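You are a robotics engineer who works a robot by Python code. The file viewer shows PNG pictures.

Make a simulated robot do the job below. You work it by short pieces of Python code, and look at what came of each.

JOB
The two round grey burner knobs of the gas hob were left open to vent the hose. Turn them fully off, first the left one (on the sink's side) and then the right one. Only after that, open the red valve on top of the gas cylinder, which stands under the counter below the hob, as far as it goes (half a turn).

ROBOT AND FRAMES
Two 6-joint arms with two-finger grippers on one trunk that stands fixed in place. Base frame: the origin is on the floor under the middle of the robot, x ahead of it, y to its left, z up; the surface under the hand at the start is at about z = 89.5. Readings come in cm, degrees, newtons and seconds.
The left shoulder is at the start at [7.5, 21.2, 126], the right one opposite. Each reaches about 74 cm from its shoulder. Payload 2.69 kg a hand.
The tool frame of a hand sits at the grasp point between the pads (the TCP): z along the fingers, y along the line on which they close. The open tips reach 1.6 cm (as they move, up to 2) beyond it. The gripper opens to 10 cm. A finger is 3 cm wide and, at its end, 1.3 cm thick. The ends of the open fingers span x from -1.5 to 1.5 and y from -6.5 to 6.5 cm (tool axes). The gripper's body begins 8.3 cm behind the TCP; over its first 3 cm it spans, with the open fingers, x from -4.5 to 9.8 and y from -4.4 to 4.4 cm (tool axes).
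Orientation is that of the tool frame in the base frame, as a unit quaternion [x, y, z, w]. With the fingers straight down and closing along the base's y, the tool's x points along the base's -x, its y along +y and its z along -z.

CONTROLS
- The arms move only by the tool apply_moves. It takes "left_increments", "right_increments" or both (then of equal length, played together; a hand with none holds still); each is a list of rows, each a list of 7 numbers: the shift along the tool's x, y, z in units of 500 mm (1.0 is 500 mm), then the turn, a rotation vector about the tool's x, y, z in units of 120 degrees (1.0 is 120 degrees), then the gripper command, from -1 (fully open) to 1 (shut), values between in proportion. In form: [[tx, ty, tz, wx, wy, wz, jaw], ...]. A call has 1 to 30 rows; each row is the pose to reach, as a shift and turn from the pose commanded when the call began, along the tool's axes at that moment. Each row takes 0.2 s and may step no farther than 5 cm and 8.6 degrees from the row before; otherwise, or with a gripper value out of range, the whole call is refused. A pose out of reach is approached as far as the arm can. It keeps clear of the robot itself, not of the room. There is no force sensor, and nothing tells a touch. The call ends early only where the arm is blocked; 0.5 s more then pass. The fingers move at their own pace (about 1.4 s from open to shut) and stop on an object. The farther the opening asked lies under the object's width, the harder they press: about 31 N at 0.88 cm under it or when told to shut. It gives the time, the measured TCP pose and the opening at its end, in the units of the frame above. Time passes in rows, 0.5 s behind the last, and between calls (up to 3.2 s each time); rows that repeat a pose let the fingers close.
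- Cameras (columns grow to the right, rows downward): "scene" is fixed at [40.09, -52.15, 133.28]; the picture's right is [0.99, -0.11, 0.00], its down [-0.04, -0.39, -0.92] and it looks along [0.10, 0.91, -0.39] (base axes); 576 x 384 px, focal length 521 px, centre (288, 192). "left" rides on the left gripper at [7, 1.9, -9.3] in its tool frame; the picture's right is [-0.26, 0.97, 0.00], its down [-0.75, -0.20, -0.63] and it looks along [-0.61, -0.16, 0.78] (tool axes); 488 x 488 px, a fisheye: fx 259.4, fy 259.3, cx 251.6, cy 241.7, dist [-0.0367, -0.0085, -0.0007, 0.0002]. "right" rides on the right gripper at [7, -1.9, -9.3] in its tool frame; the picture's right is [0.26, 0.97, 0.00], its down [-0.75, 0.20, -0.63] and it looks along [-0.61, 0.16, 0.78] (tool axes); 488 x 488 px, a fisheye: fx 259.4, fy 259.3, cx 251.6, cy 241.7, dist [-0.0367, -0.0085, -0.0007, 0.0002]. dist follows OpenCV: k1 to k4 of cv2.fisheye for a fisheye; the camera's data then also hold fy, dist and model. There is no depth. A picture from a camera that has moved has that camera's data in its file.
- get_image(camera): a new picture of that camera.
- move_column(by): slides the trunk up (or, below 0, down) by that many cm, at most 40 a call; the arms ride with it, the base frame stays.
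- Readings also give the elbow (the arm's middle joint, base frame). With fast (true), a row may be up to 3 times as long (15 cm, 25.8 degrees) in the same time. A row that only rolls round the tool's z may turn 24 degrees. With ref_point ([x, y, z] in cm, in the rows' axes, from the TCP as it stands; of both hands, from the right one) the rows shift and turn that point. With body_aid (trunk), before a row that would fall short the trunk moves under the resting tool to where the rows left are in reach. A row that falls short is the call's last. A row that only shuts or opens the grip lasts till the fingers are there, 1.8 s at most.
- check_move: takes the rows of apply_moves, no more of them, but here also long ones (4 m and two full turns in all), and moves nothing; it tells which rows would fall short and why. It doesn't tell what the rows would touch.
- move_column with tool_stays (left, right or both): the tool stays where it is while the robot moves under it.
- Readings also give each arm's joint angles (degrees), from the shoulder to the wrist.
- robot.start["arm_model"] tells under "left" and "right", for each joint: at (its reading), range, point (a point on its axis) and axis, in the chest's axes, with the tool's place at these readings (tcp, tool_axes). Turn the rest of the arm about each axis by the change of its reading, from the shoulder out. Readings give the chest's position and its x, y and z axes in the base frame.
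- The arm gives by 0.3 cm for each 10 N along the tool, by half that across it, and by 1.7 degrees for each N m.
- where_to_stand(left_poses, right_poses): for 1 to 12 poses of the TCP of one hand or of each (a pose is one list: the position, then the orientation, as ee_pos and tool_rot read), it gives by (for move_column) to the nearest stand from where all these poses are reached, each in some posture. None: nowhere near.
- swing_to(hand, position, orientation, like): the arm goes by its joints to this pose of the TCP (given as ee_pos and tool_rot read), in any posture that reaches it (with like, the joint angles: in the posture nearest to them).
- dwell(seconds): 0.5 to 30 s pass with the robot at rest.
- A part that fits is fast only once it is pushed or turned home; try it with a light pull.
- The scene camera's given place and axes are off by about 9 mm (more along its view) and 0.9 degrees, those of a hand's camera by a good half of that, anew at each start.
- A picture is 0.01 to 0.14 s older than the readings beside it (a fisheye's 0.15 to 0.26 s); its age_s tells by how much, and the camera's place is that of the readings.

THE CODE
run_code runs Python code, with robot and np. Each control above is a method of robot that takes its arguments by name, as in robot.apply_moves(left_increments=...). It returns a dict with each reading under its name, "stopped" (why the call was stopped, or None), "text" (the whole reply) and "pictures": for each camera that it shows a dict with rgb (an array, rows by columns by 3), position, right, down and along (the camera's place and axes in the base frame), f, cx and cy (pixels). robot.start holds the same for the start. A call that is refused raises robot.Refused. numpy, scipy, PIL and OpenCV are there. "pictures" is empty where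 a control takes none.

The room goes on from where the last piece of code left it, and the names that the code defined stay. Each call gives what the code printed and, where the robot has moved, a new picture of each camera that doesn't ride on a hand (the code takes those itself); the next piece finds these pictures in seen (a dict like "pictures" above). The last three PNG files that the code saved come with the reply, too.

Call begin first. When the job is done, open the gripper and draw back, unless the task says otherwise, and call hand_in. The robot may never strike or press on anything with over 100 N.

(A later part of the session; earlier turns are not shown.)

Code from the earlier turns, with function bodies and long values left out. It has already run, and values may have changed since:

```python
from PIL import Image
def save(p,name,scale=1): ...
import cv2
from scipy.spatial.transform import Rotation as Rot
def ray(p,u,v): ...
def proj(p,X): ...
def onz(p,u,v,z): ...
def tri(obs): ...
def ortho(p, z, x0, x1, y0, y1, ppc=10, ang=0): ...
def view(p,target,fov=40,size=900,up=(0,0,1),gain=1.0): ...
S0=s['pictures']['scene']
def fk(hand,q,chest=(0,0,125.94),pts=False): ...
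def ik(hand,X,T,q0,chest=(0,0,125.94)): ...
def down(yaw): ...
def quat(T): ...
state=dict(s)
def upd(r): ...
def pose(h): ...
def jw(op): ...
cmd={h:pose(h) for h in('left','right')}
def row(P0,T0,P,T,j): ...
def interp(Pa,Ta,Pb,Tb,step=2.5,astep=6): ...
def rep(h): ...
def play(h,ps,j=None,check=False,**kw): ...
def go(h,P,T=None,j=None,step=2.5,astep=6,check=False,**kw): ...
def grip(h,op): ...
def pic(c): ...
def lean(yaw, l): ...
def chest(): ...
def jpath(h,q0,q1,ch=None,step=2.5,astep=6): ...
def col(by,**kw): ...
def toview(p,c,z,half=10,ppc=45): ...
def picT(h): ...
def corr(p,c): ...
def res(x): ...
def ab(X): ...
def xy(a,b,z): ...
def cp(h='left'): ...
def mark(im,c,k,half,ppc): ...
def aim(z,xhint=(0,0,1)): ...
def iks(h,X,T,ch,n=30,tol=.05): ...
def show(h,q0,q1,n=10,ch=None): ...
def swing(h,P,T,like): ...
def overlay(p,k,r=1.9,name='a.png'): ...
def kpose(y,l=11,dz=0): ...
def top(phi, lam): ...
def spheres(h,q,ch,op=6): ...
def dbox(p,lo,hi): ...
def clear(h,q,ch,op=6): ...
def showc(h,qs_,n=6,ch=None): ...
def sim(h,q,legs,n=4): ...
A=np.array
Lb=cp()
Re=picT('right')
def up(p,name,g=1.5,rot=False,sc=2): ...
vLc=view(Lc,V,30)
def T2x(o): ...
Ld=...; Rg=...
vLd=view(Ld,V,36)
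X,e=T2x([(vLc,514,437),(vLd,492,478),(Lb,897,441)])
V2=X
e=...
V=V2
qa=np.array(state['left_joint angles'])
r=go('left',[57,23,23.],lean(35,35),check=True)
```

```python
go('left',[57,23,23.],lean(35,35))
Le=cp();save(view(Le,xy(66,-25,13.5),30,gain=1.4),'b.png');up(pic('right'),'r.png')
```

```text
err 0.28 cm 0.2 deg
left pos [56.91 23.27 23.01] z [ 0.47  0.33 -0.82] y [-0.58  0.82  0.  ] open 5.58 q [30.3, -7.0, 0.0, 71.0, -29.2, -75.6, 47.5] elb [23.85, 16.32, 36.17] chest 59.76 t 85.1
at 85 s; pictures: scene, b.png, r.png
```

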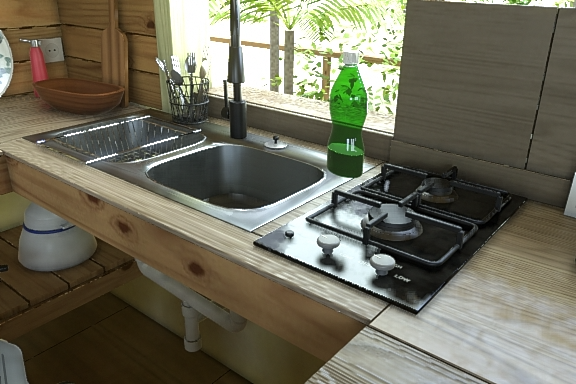

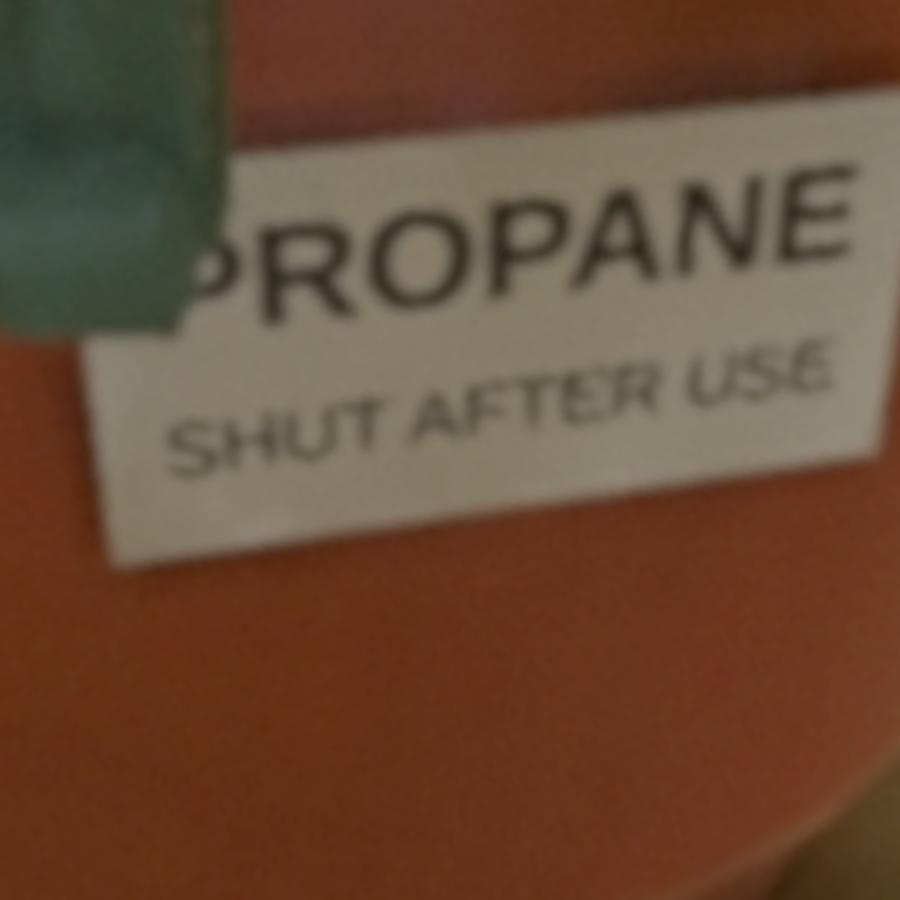

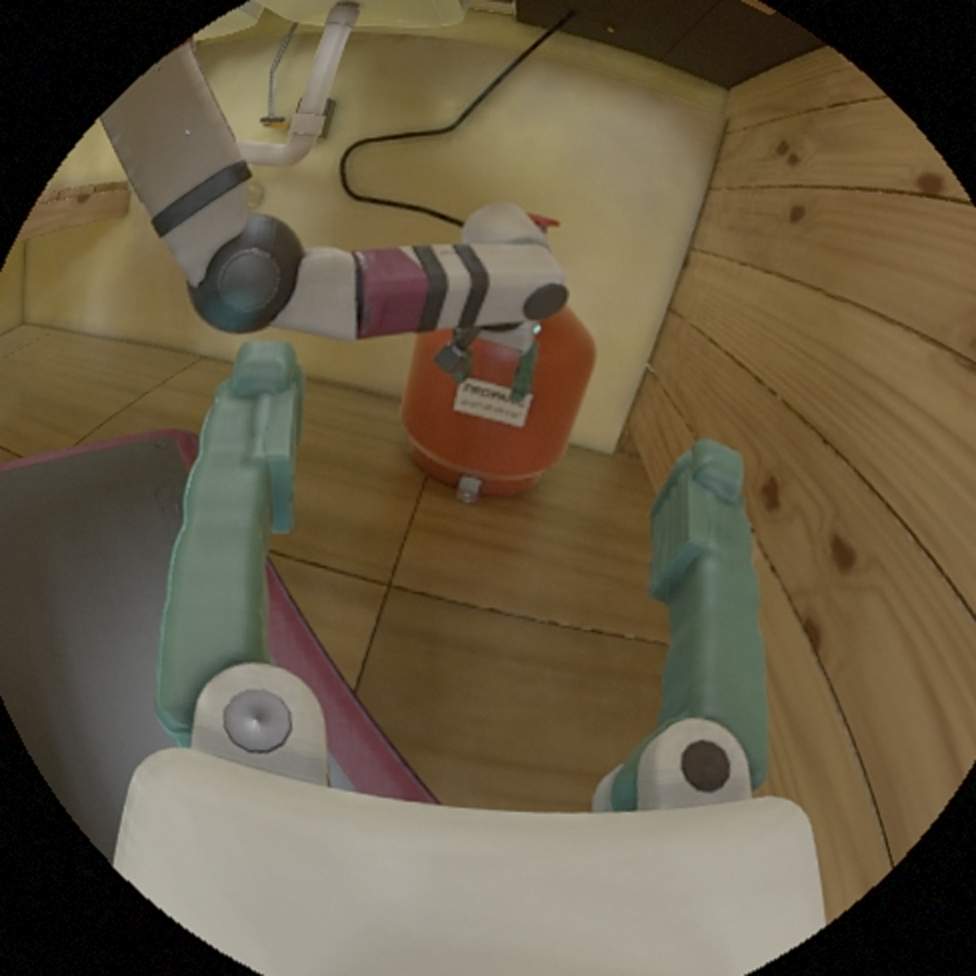

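```python
go('left',[59,28,44.],lean(25,58))
grip('left',8.5)
LAM=68
def vpose(f,back=0.,dz=0.,c=None):
    T=lean(f,LAM);return ((V if c is None else c)+[0,0,dz]-back*T[:,2],T)
views=[]
for f in(42,16,-10):
    if f==42: go('left',*vpose(f,7))
    else: play('left',[vpose(g,7) for g in np.linspace(f+26,f,7)[1:]])
    views.append(cp())
vs=[view(p,V+[0,0,-2.5],44,700,gain=1.3) for p in views]
def ov(v,c,r=3.0):
    im=v['rgb'].copy()
    for t in np.linspace(0,2*np.pi,36):
        u,w=proj(v,c+r*np.array([np.cos(t),np.sin(t),0]))[0];cv2.circle(im,(int(round(u)),int(round(w))),1,(0,255,255),-1)
    a,b=proj(v,[c+[0,0,1],c-[0,0,9]]);cv2.line(im,tuple(a.round().astype(int)),tuple(b.round().astype(int)),(0,0,255),1)
    return im
for v,n in zip(vs,'abc'):Image.fromarray(ov(v,V)).save(n+'.png')
```

```text
err 0.29 cm 0.4 deg
left pos [58.95 27.84 43.76] z [ 0.77  0.35 -0.53] y [-0.42  0.91 -0.01] open 5.58 q [35.1, 0.0, 0.0, 102.5, -27.1, -84.7, 25.7] elb [26.25, 19.39, 37.52] chest 59.76 t 87.4
err 0.34 cm 0.4 deg
left pos [58.99 27.83 43.71] z [ 0.77  0.35 -0.53] y [-0.42  0.91 -0.01] open 8.51 q [35.0, 0.0, 0.0, 102.4, -27.1, -84.5, 25.8] elb [25.87, 19.21, 37.7] chest 59.76 t 88.3
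err 0.27 cm 0.3 deg
left pos [67.87 33.01 45.4 ] z [ 0.69  0.62 -0.37] y [-0.67  0.75 -0.  ] open 8.51 q [49.6, 7.0, 0.0, 62.4, -42.9, -66.8, 55.4] elb [31.54, 20.84, 43.43] chest 59.76 t 89.8
err 0.19 cm 0.4 deg
left pos [66.36 35.47 45.5 ] z [ 0.89  0.25 -0.37] y [-0.27  0.96 -0.  ] open 8.51 q [36.9, 19.2, 0.0, 88.0, -6.4, -60.8, 26.1] elb [27.75, 28.4, 39.88] chest 59.76 t 91.3
err 0.10 cm 0.5 deg
left pos [66.16 38.5  45.7 ] z [ 0.91 -0.17 -0.37] y [0.18 0.98 0.  ] open 8.51 q [33.6, 39.8, 0.0, 86.9, 43.6, -51.3, -1.9] elb [24.85, 38.06, 43.49] chest 59.76 t 92.9
at 93 s; pictures: scene, a.png, b.png, c.png
```

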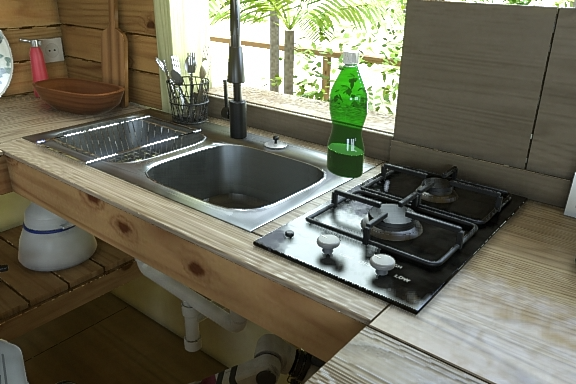

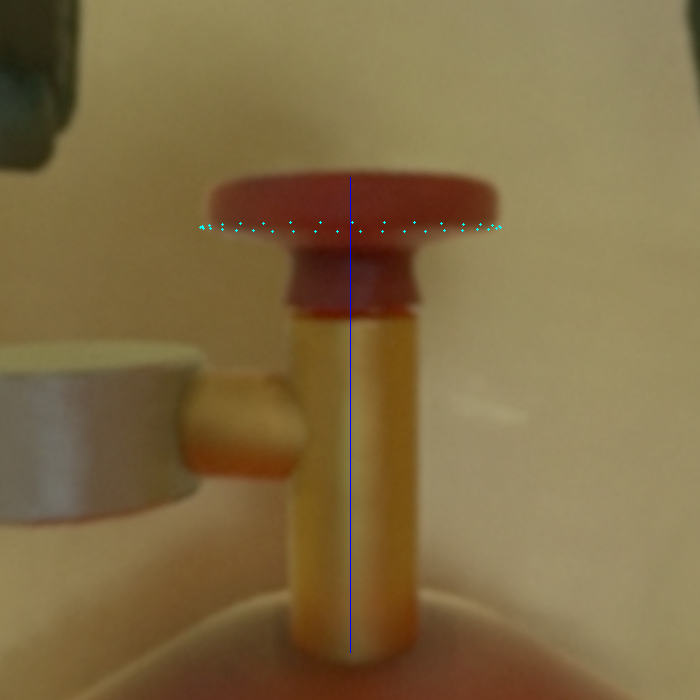

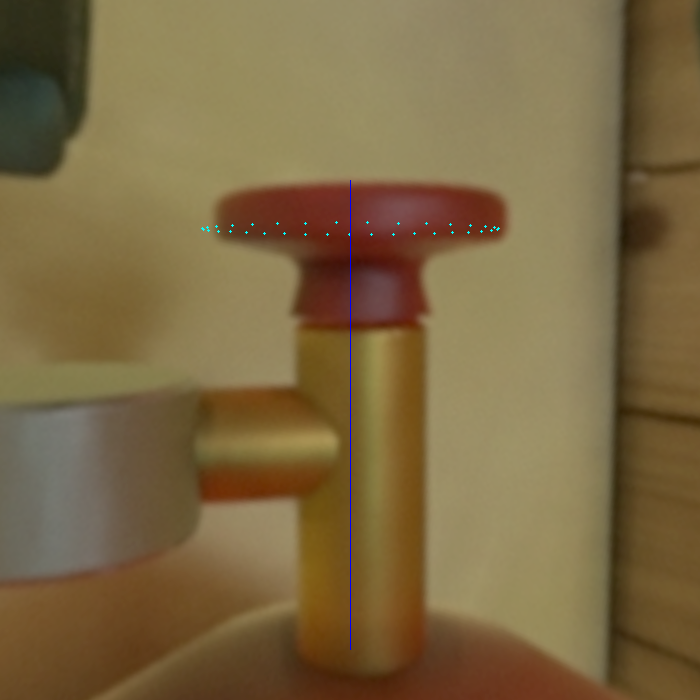

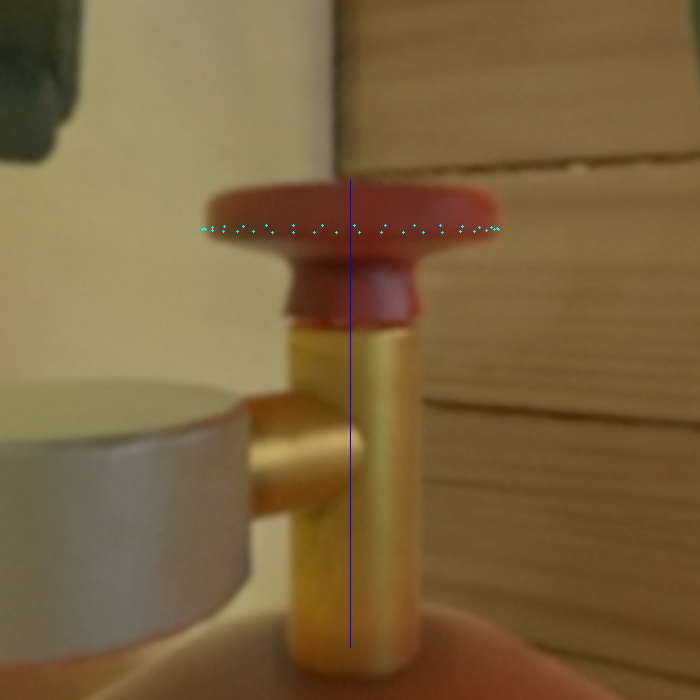

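```python
V=np.array([72.7,37.2,43.4])
import io,contextlib
def quiet(fn,*a,**k):
    b=io.StringIO()
    with contextlib.redirect_stdout(b): r=fn(*a,**k)
    if 'STOP' in b.getvalue(): print(b.getvalue());raise RuntimeError('stopped')
    return r
def errs():
    P,T=pose('left');Pc,Tc=cmd['left'];rv=np.degrees(Rot.from_matrix(T@Tc.T).as_rotvec())
    return rv,Tc.T@(P-Pc)
def stroke(fs,step=3.3,pics=False):
    out=[];ims=[]
    for a,b in zip(fs,fs[1:]):
        n=int(np.ceil(abs(b-a)/step))
        quiet(play,'left',[vpose(g) for g in np.linspace(a,b,n+1)[1:]]+[vpose(b)])
        rv,dp=errs();out.append(np.r_[b,rv,dp])
        print('phi %5.1f yawerr %5.2f'%(b,rv[2]),'rot',rv[:2],'dp(tool)',dp,'open',state['left_opening'],'ch',state['chest position'][2])
        if pics: ims.append(cp())
    return np.array(out),ims
go('left',*vpose(-10,3),step=1.5);go('left',*vpose(-10,0),step=1)
p=cp();up(p,'a.png',rot=True)
FS=[-10,3,16,29,42]
base,_=stroke(FS)
p=cp();up(p,'b.png',rot=True);up(pic('right'),'r.png')
```

```text
err 0.20 cm 0.4 deg
left pos [69.87 37.86 44.56] z [ 0.91 -0.17 -0.37] y [0.18 0.98 0.  ] open 8.51 q [40.8, 35.2, 0.0, 74.1, 43.2, -48.2, -8.8] elb [28.31, 35.34, 44.99] chest 59.76 t 94.4
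err 0.21 cm 0.5 deg
left pos [72.68 37.35 43.25] z [ 0.91 -0.17 -0.37] y [0.18 0.98 0.  ] open 8.51 q [47.5, 32.4, 0.0, 60.4, 45.4, -43.4, -16.7] elb [30.88, 33.24, 46.58] chest 59.76 t 95.5
phi   3.0 yawerr -0.17 rot [-0.11  0.01] dp(tool) [ 0.07  0.11 -0.09] open 8.51 ch 59.76
phi  16.0 yawerr -0.12 rot [-0.28 -0.22] dp(tool) [ 0.06 -0.    0.  ] open 8.51 ch 59.76
phi  29.0 yawerr  0.10 rot [-0.31 -0.18] dp(tool) [0.08 0.09 0.02] open 8.51 ch 59.76
phi  42.0 yawerr -0.24 rot [-0.43 -0.19] dp(tool) [ 0.13  0.08 -0.12] open 8.51 ch 59.76
at 101 s; pictures: scene, a.png, b.png, r.png
```

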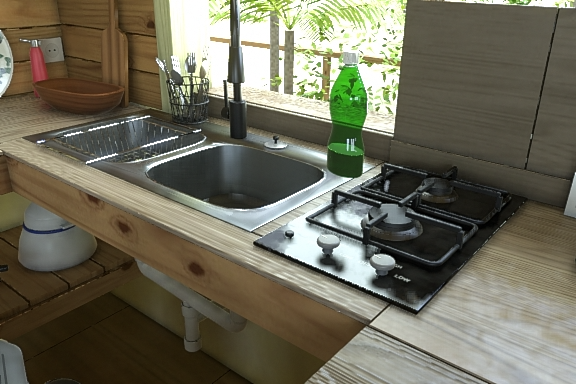

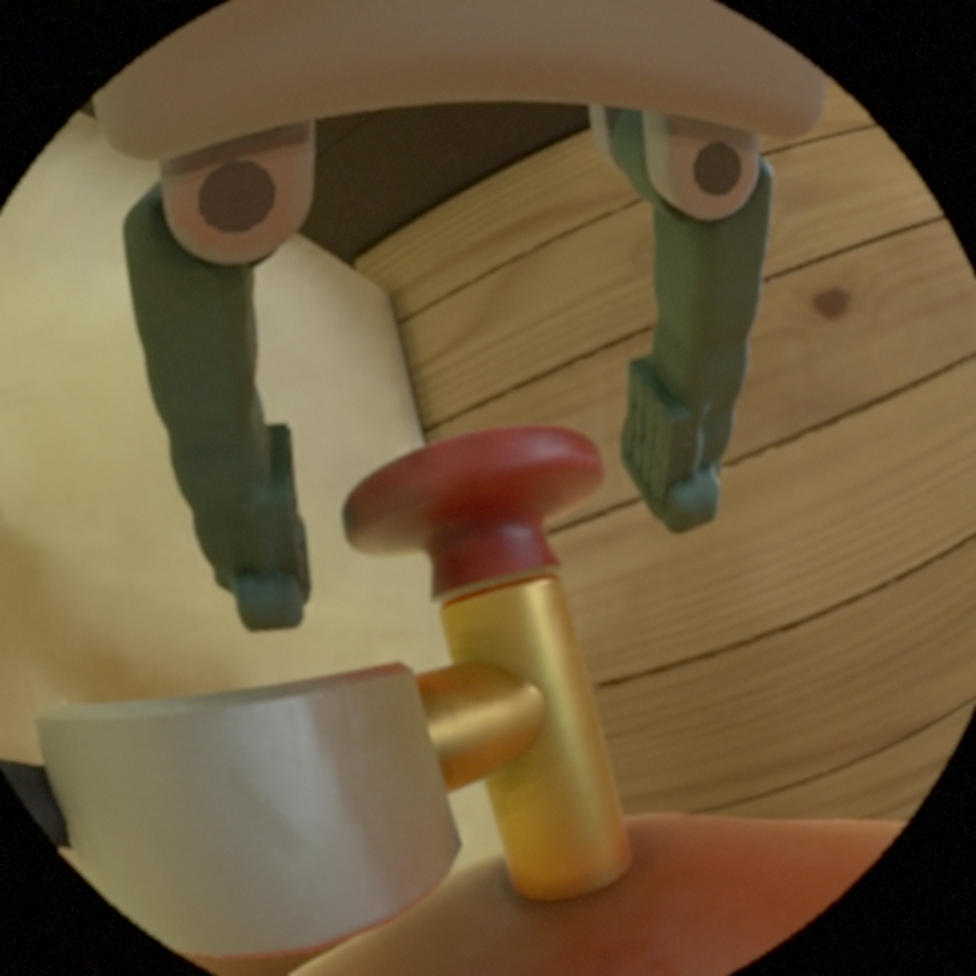

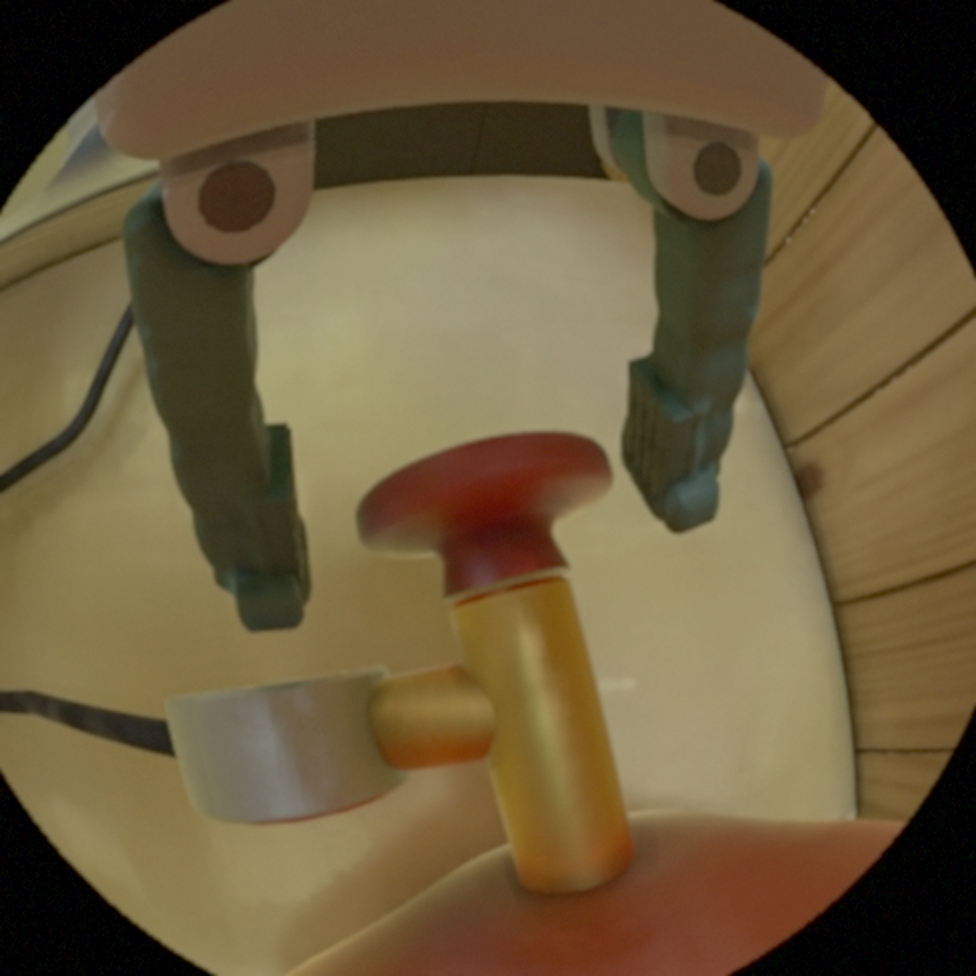

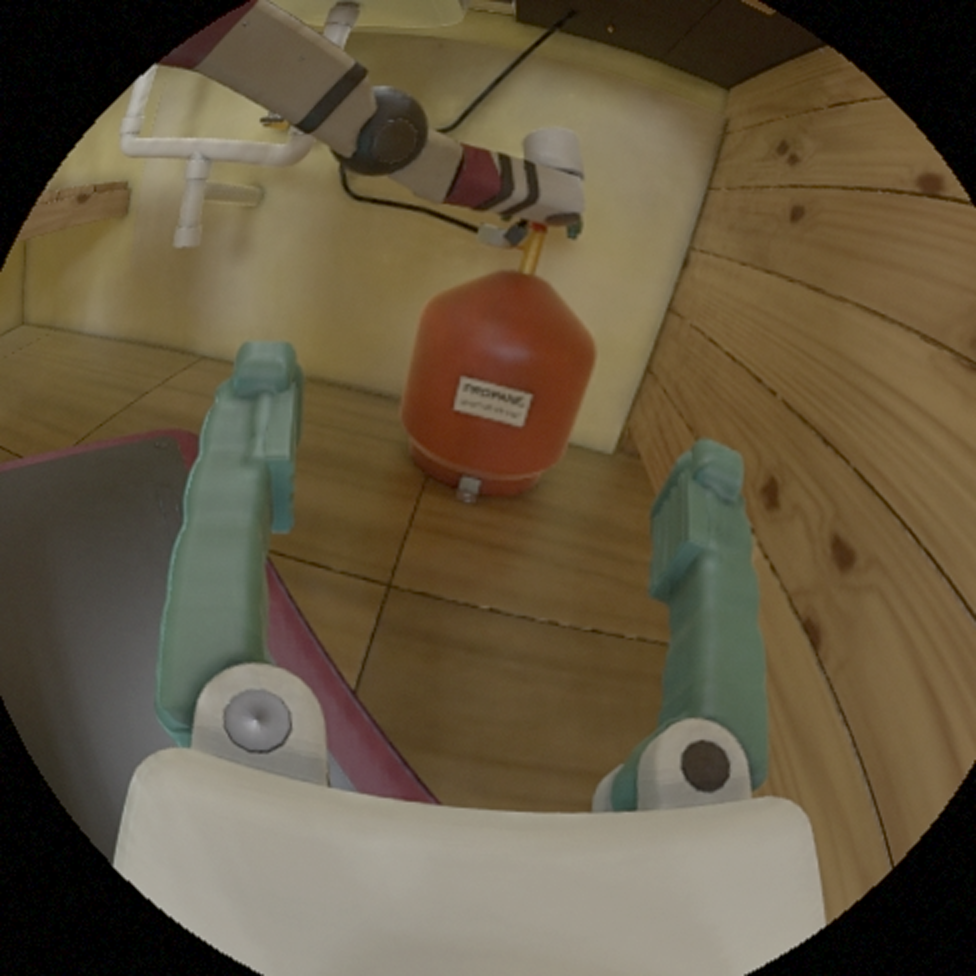

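```python
def back_to(f0,f1):
    n=int(np.ceil(abs(f1-f0)/4.5));quiet(play,'left',[vpose(g) for g in np.linspace(f0,f1,n+1)[1:]]+[vpose(f1)])
back_to(42,-10)
pre0=cp()
quiet(grip,'left',4.5);quiet(grip,'left',4.5);print('closed',errs(),state['left_opening'])
g0=cp()
s1,im1=stroke(FS,pics=True)
def crop(p): 
    return cv2.resize((255*(p['rgb'][170:320,150:350][::-1,::-1]/255.)**(1/1.5)).astype(np.uint8),None,fx=2.6,fy=2.6,interpolation=cv2.INTER_CUBIC)
c=[crop(x) for x in [pre0,g0]+im1]
Image.fromarray(np.vstack([np.hstack(c[:3]),np.hstack(c[3:])])).save('a.png')
```

```text
closed (array([ 0.06, -0.31, -0.19]), array([ 0.14,  0.25, -0.05])) 5.74
phi   3.0 yawerr -0.30 rot [0.11 0.02] dp(tool) [0.11 0.22 0.  ] open 5.74 ch 59.76
phi  16.0 yawerr -0.38 rot [0.12 0.16] dp(tool) [0.16 0.33 0.05] open 5.74 ch 59.76
phi  29.0 yawerr -0.33 rot [0.04 0.14] dp(tool) [0.14 0.27 0.11] open 5.74 ch 59.76
phi  42.0 yawerr -0.23 rot [ 0.12 -0.05] dp(tool) [0.16 0.1  0.09] open 5.74 ch 59.76
at 110 s; pictures: scene, a.png
```

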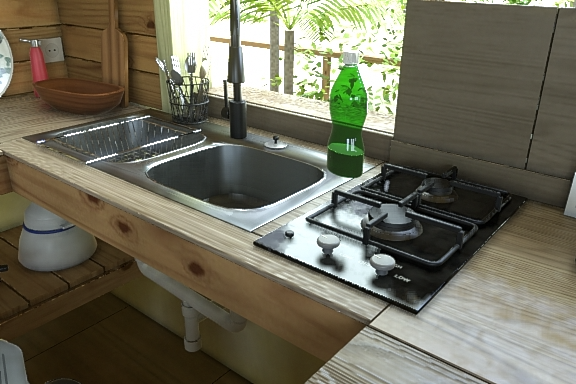

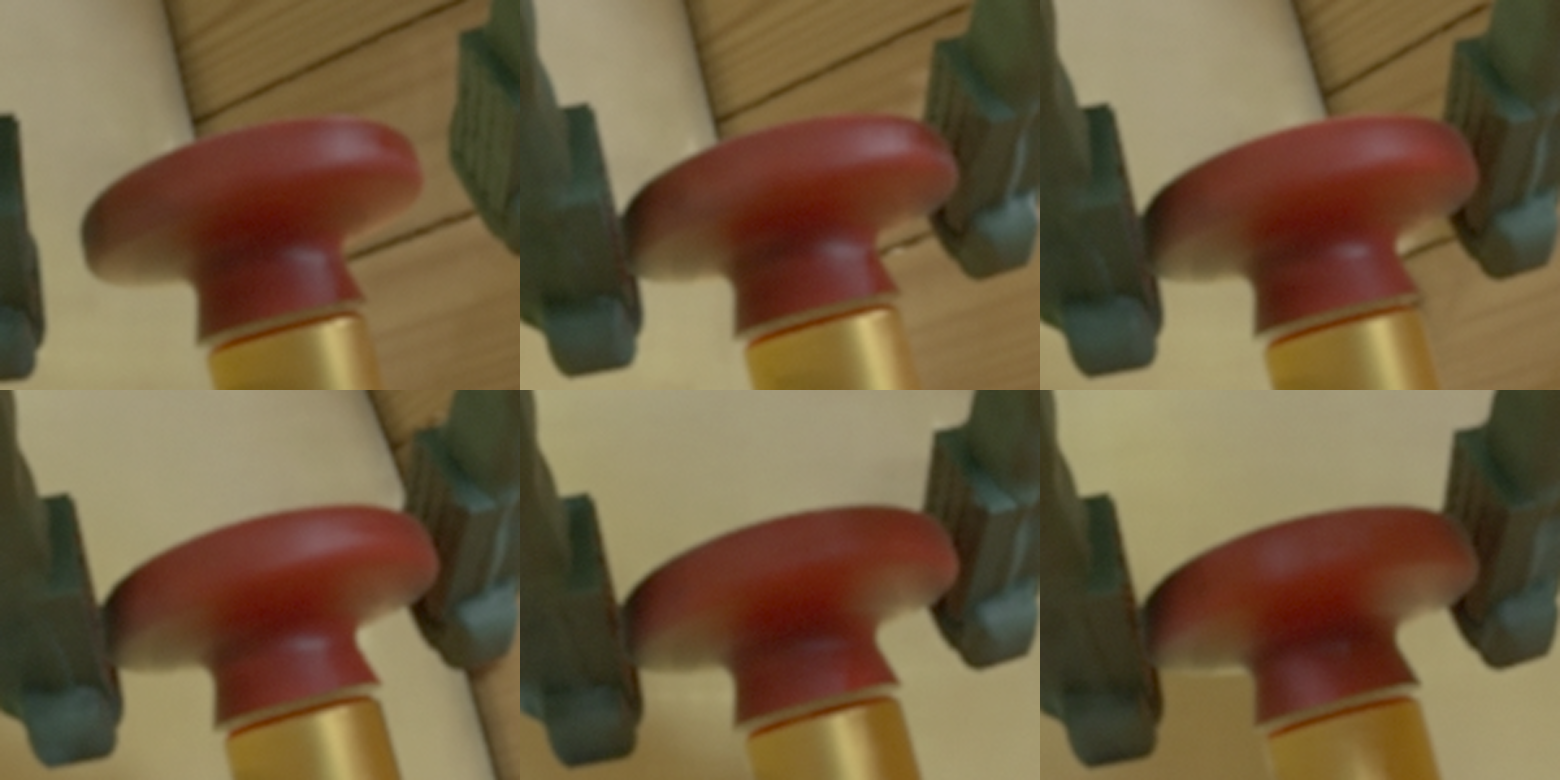

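```python
def regrip(f_from=42,f_to=-10):
    quiet(grip,'left',8.5);quiet(grip,'left',8.5)
    assert state['left_opening']>8
    back_to(f_from,f_to)
    quiet(grip,'left',4.5);quiet(grip,'left',4.5);print('closed',errs(),state['left_opening'])
quiet(grip,'left',8.5)
V=V+[-0.03,0.12,0]
regrip();s2,im2=stroke(FS,pics=True)
regrip();s3,im3=stroke(FS,pics=True)
c=[crop(x) for x in [im1[0],im2[0],im3[0],im1[3],im2[3],im3[3]]]
Image.fromarray(np.vstack([np.hstack(c[:3]),np.hstack(c[3:])])).save('a.png')
```

```text
closed (array([-0.01, -0.4 , -0.09]), array([0.1 , 0.06, 0.1 ])) 5.76
phi   3.0 yawerr  0.12 rot [ 0.11 -0.14] dp(tool) [0.08 0.01 0.11] open 5.76 ch 59.76
phi  16.0 yawerr -0.28 rot [ 0.08 -0.01] dp(tool) [0.18 0.11 0.09] open 5.76 ch 59.76
phi  29.0 yawerr -0.49 rot [ 0.07 -0.12] dp(tool) [0.18 0.07 0.1 ] open 5.76 ch 59.76
phi  42.0 yawerr -0.14 rot [ 0.06 -0.07] dp(tool) [ 0.06 -0.04  0.13] open 5.76 ch 59.76
closed (array([ 0.18, -0.  , -0.12]), array([ 0.2 ,  0.05, -0.03])) 5.77
phi   3.0 yawerr -0.55 rot [ 0.15 -0.14] dp(tool) [ 0.18  0.03 -0.02] open 5.77 ch 59.76
phi  16.0 yawerr -0.21 rot [ 0.19 -0.16] dp(tool) [0.11 0.04 0.03] open 5.77 ch 59.76
phi  29.0 yawerr -0.47 rot [ 0.05 -0.02] dp(tool) [0.1  0.   0.03] open 5.77 ch 59.76
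phi  42.0 yawerr -0.23 rot [ 0.12 -0.05] dp(tool) [0.12 0.05 0.11] open 5.77 ch 59.76
at 132 s; pictures: scene, a.png
```

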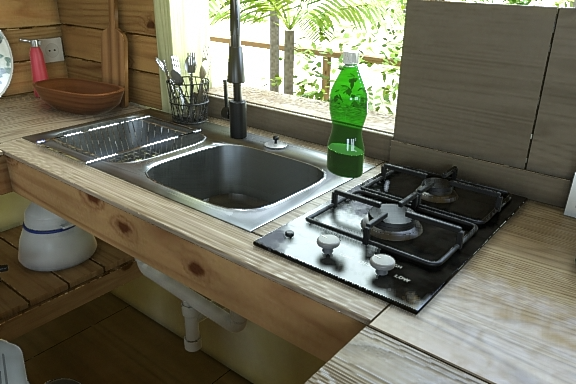

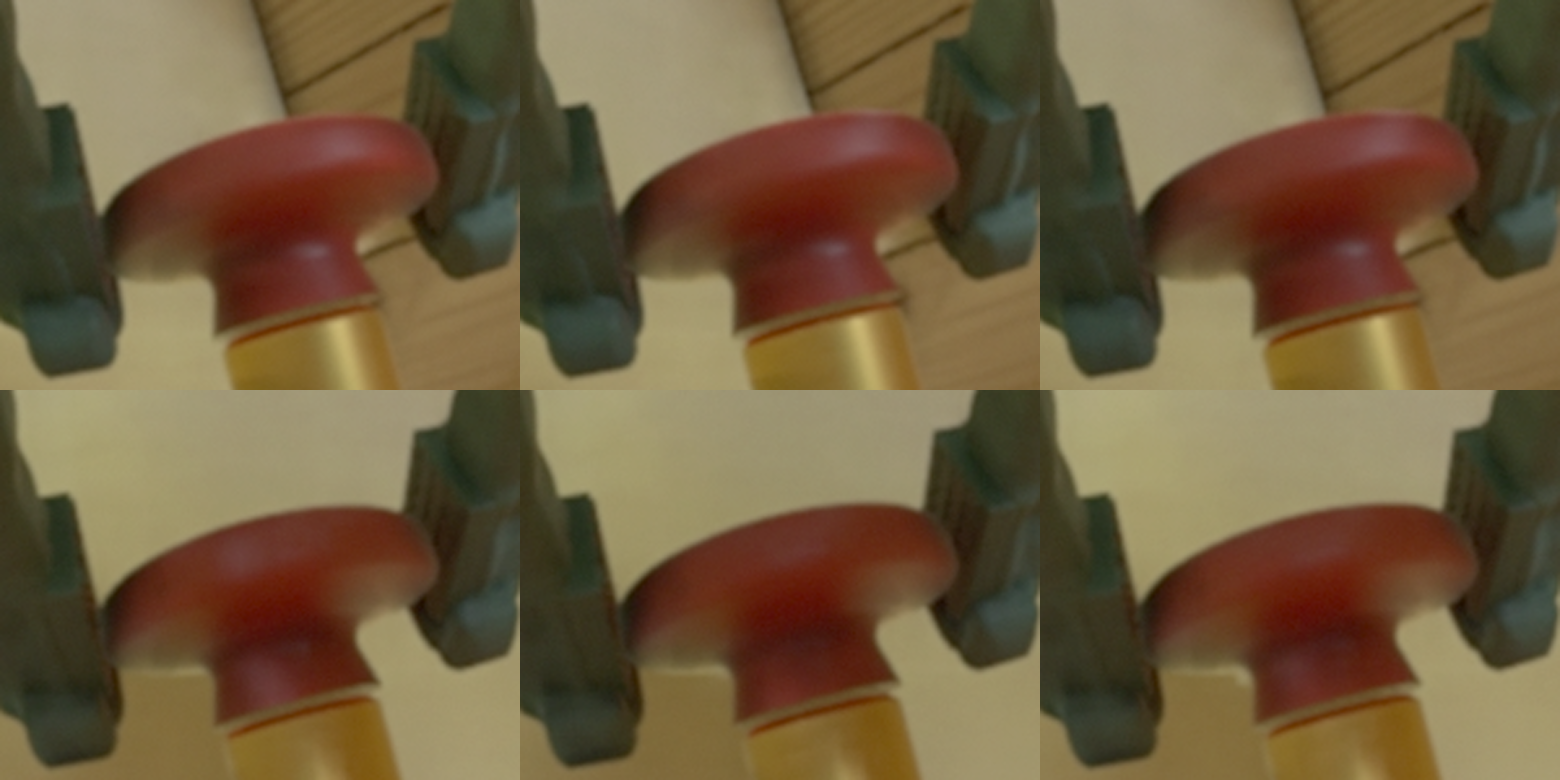

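```python
regrip()
f=-10;hits=0;log4=[]
for g in [0,6,10,13,16,19,22,25,28,31,34,38,42]:
    o,_=stroke([f,g]);f=g;log4.append(o[0])
    hits=hits+1 if o[0][3]<-0.85 else 0
    if hits>=3 or o[0][3]<-3:break
print('ended at',f)
Image.fromarray(crop(cp())).save('a.png')
```

```text
closed (array([ 0.17, -0.16, -0.12]), array([0.18, 0.26, 0.04])) 5.75
phi   0.0 yawerr -0.60 rot [ 0.13 -0.08] dp(tool) [0.16 0.23 0.09] open 5.7 ch 59.76
phi   6.0 yawerr -0.09 rot [ 0.17 -0.2 ] dp(tool) [0.14 0.21 0.1 ] open 5.7 ch 59.78
phi  10.0 yawerr -0.36 rot [ 0.15 -0.07] dp(tool) [0.07 0.11 0.02] open 5.7 ch 59.78
phi  13.0 yawerr -0.67 rot [-0.03  0.23] dp(tool) [0.07 0.1  0.02] open 5.75 ch 59.78
phi  16.0 yawerr -1.38 rot [ 0.15 -0.29] dp(tool) [ 0.08  0.1  -0.03] open 5.72 ch 59.78
phi  19.0 yawerr -1.56 rot [-0.22 -0.19] dp(tool) [ 0.05  0.09 -0.  ] open 5.72 ch 59.78
phi  22.0 yawerr -1.62 rot [-0.22 -0.26] dp(tool) [0.04 0.09 0.01] open 5.72 ch 59.78
ended at 22
at 144 s; pictures: scene, a.png
```

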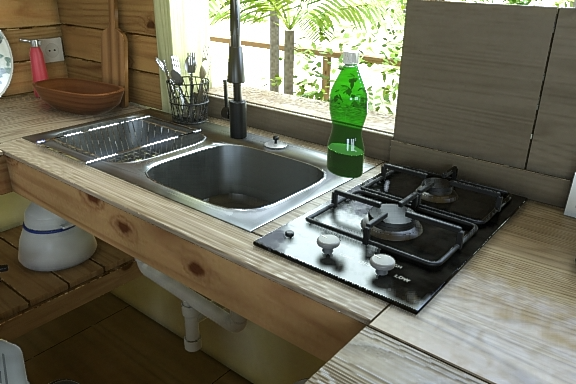

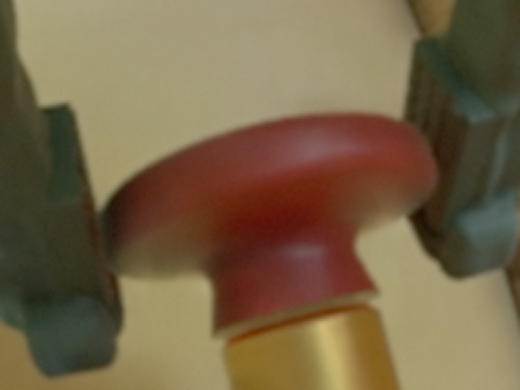

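```python
quiet(grip,'left',10);quiet(grip,'left',10);print(state['left_opening'],errs())
go('left',*vpose(22,8),step=1.5)
up(cp(),'a.png',rot=True)
go('left',[59,28,46.],lean(22,55))
qa=np.array(state['left_joint angles'])
sim('left',qa,[(*pose('left'),59.8),(*pose('left'),72.),(A([53,30,46.5]),lean(18,50),72.),(A([53,30,46.5]),lean(18,50),90.),(A([47.5,30,48.]),lean(15,48),90.),(A([47.5,30,48.]),lean(15,48),100.),(A([37,21,49.]),lean(-25,30),100.)],2);
```

```text
9.99 (array([-0.2 ,  0.06,  0.13]), array([ 0.  ,  0.01, -0.05]))
err 0.20 cm 0.2 deg
left pos [65.83 34.74 46.37] z [ 0.86  0.35 -0.38] y [-0.37  0.93 -0.  ] open 9.99 q [39.0, 15.3, 0.0, 87.4, -15.8, -65.4, 30.9] elb [28.45, 26.41, 40.07] chest 59.78 t 148.3
err 0.18 cm 0.4 deg
left pos [58.88 28.05 45.88] z [ 0.76  0.3  -0.57] y [-0.37  0.93 -0.  ] open 9.99 q [38.8, 4.1, 0.0, 105.1, -19.8, -92.7, 23.2] elb [28.19, 20.97, 38.99] chest 59.78 t 149.6
66.0 [ 31.   1.   0. 101. -23. -81.  25.] 0.0 tcp [59. 28. 46.] wr [43. 22. 58.] elb [24. 20. 42.] (np.float64(9.0), 'upper', 'bin')
72.0 [ 25.  -1.   0.  94. -25. -68.  28.] 0.0 tcp [59. 28. 46.] wr [43. 22. 58.] elb [22. 20. 47.] (np.float64(11.0), 'fore', 'sink')

72.0 [ 21.   1.   0. 104. -20. -75.  23.] 0.0 tcp [56. 29. 46.] wr [41. 23. 59.] elb [20. 21. 46.] (np.float64(9.2), 'fore', 'sink')
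72.0 [ 18.   3.   0. 112. -15. -82.  19.] 0.0 tcp [53. 30. 46.] wr [38. 25. 60.] elb [19. 22. 45.] (np.float64(7.9), 'fore', 'sink')

81.0 [ 11.   0.   0.  98. -18. -61.  23.] 0.0 tcp [53. 30. 47.] wr [38. 25. 60.] elb [15. 21. 53.] (np.float64(7.9), 'fore', 'sink')
90.0 [  9.   0.   0.  76. -25. -40.  33.] 0.0 tcp [53. 30. 46.] wr [38. 25. 60.] elb [14. 21. 62.] (np.float64(7.9), 'fore', 'sink')

90.0 [  4.  -1.   0.  86. -20. -44.  26.] 0.0 tcp [50. 30. 47.] wr [35. 26. 61.] elb [12. 21. 62.] (np.float64(7.6), 'fore', 'sink')
90.0 [ -1.  -2.   0.  95. -16. -48.  20.] 0.0 tcp [48. 30. 48.] wr [33. 26. 62.] elb [ 9. 20. 61.] (np.float64(7.6), 'fore', 'sink')

95.0 [ -0.  -1.   0.  81. -20. -36.  26.] 0.0 tcp [47. 30. 48.] wr [33. 26. 62.] elb [10. 21. 66.] (np.float64(7.6), 'fore', 'sink')
100.0 [  3.   1.   0.  62. -33. -21.  43.] 0.0 tcp [47. 30. 48.] wr [33. 26. 62.] elb [11. 21. 71.] (np.float64(7.6), 'fore', 'sink')

100.0 [ -6.  -3.   0.  87.   2. -42.  -9.] 0.0 tcp [42. 26. 49.] wr [29. 26. 64.] elb [ 7. 20. 71.] (np.float64(7.2), 'fore', 'sink')
100.0 [-10.  -5.   0.  99.  11. -63. -33.] 0.0 tcp [37. 21. 49.] wr [28. 25. 67.] elb [ 5. 19. 71.] (np.float64(6.5), 'fore', 'counter')
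at 150 s; pictures: scene, a.png
```

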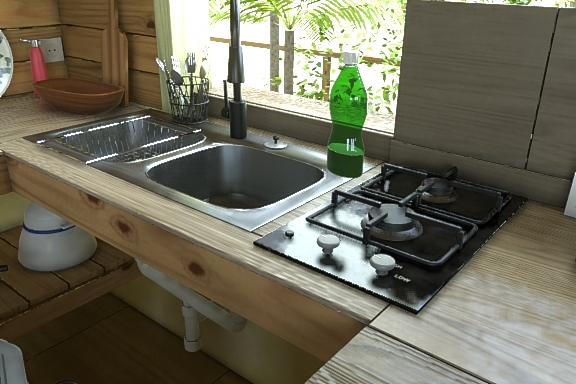

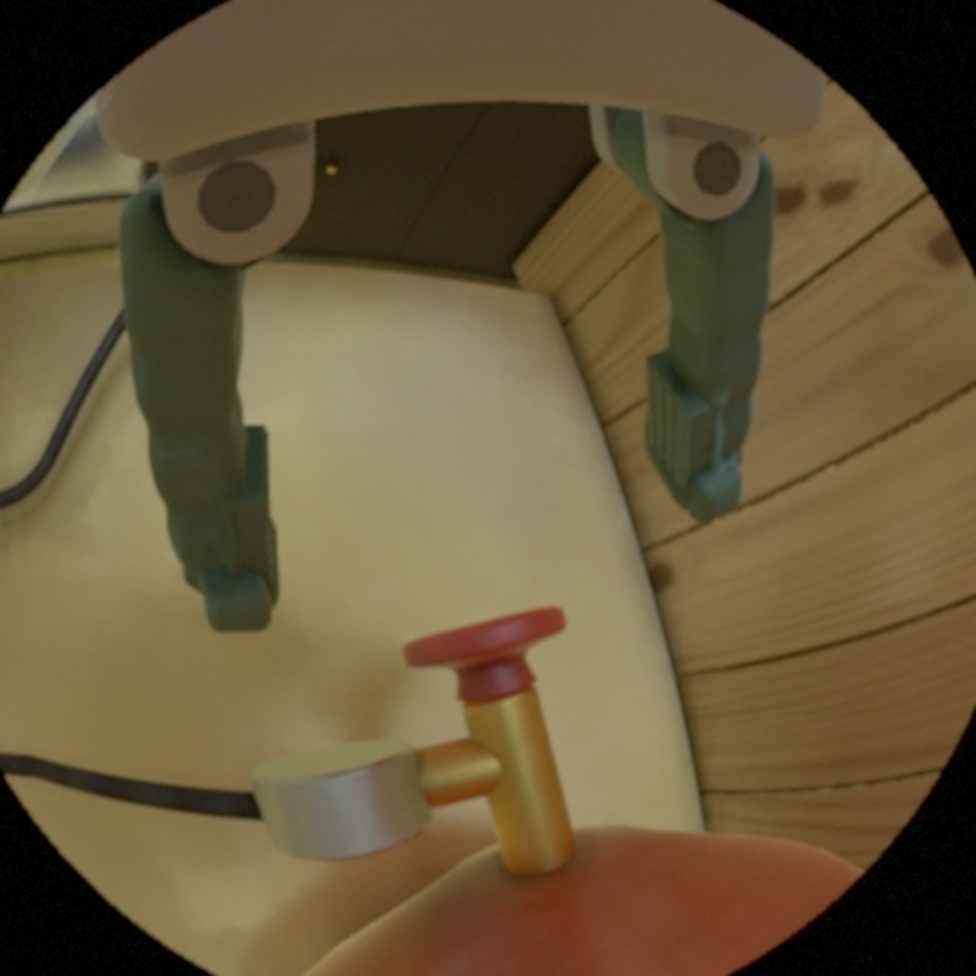

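```python
col(72-chest()[2],tool_stays='left')
quiet(go,'left',[53,30,46.5],lean(18,50))
col(90-chest()[2],tool_stays='left')
quiet(go,'left',[47.5,30,48.],lean(15,48))
col(98-chest()[2],tool_stays='left')
go('left',[37,21.5,49.],lean(-25,30))
up(pic('right'),'r.png')
sc=pic('scene')
Image.fromarray(np.hstack([S0['rgb'][215:295,295:415],sc['rgb'][215:295,295:415]])).resize((1440,480),Image.BICUBIC).save('z.png')
```

```text
left pos [58.94 28.14 45.79] z [ 0.76  0.3  -0.57] y [-0.37  0.93 -0.01] open 9.99 q [25.1, -0.9, 0.0, 94.1, -25.0, -68.9, 28.3] elb [22.22, 19.3, 46.66] chest 71.78 t 152.1
right pos [ 21.66 -12.09  49.37] z [0.63 0.76 0.15] y [ 0.77 -0.64 -0.  ] open 9.96 q [-48.9, 3.0, 0.0, 119.3, -65.0, 67.4, -112.5] elb [-13.44, -20.42, 50.78] chest 71.78 t 152.1
left pos [52.77 30.01 46.55] z [ 0.73  0.24 -0.64] y [-0.31  0.95  0.  ] open 9.99 q [9.0, 0.1, 0.0, 77.2, -24.4, -40.5, 32.8] elb [14.16, 21.0, 61.86] chest 89.92 t 156.5
right pos [ 21.67 -12.1   67.49] z [0.64 0.76 0.14] y [ 0.77 -0.64 -0.  ] open 9.96 q [-48.9, 3.0, 0.0, 119.2, -65.0, 67.4, -112.5] elb [-13.67, -20.23, 69.09] chest 89.92 t 156.5
left pos [47.7  29.97 48.18] z [ 0.72  0.19 -0.67] y [-0.26  0.97 -0.  ] open 9.99 q [1.4, -0.1, 0.0, 71.3, -24.7, -27.9, 32.4] elb [10.48, 21.04, 69.21] chest 97.93 t 159.4
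right pos [ 21.6  -12.15  75.67] z [0.64 0.76 0.14] y [ 0.77 -0.64 -0.  ] open 9.96 q [-49.0, 3.1, 0.0, 119.4, -65.0, 67.3, -112.4] elb [-13.39, -20.35, 77.06] chest 97.93 t 159.4
err 0.29 cm 0.4 deg
left pos [37.1  21.73 48.86] z [ 0.46 -0.21 -0.87] y [0.42 0.91 0.01] open 9.99 q [-10.8, -4.8, 0.0, 104.2, 10.5, -67.7, -31.7] elb [4.22, 18.78, 69.08] chest 97.92 t 161.6
at 162 s; pictures: scene, r.png, z.png
```

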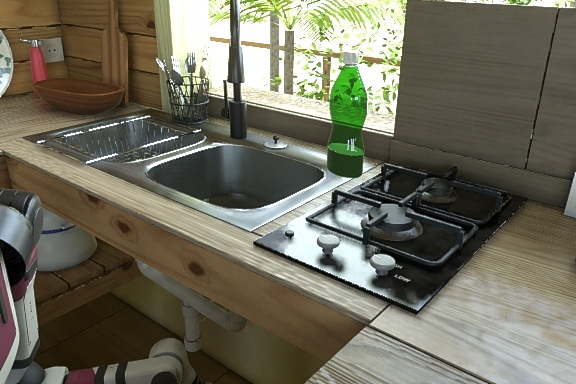

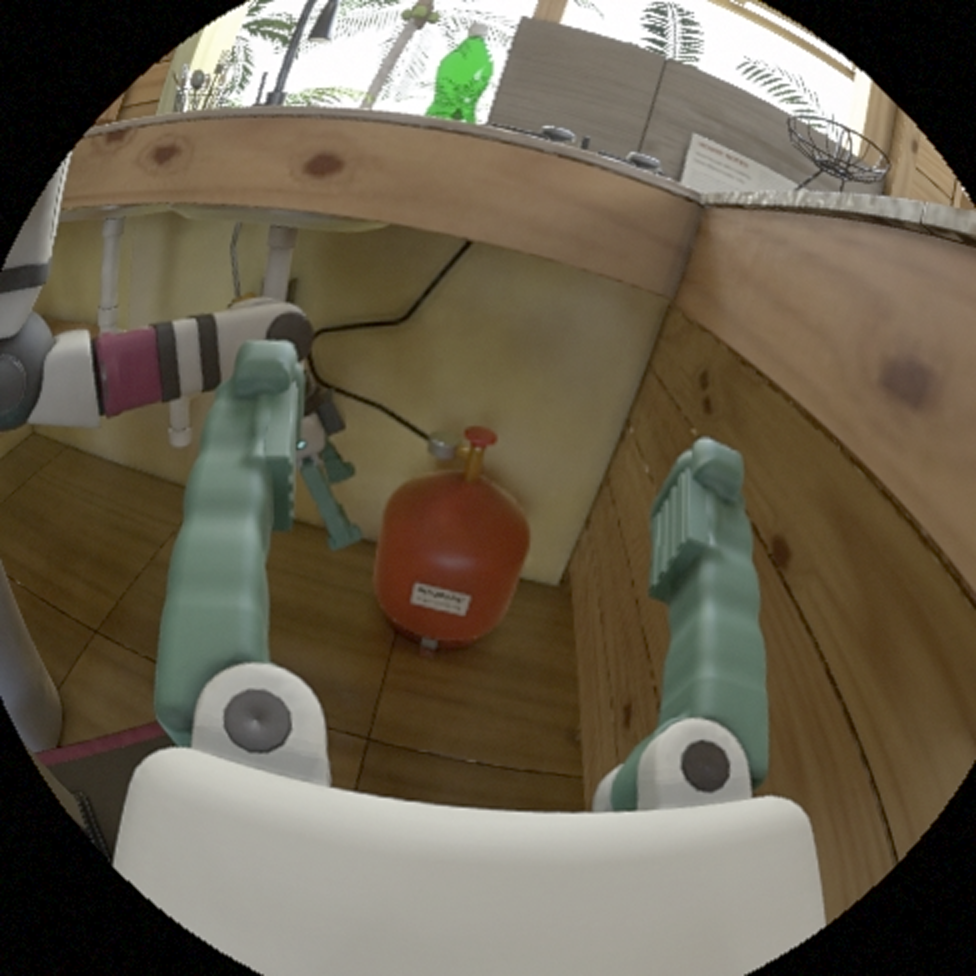

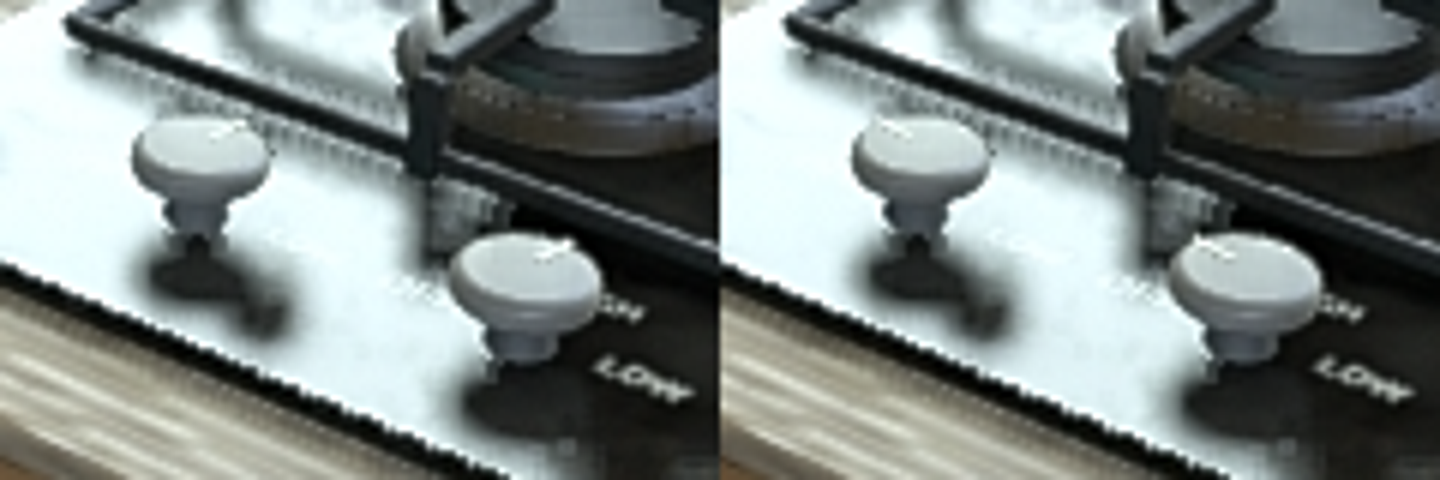

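Request:
hand_in()

```text
Handed in.
```

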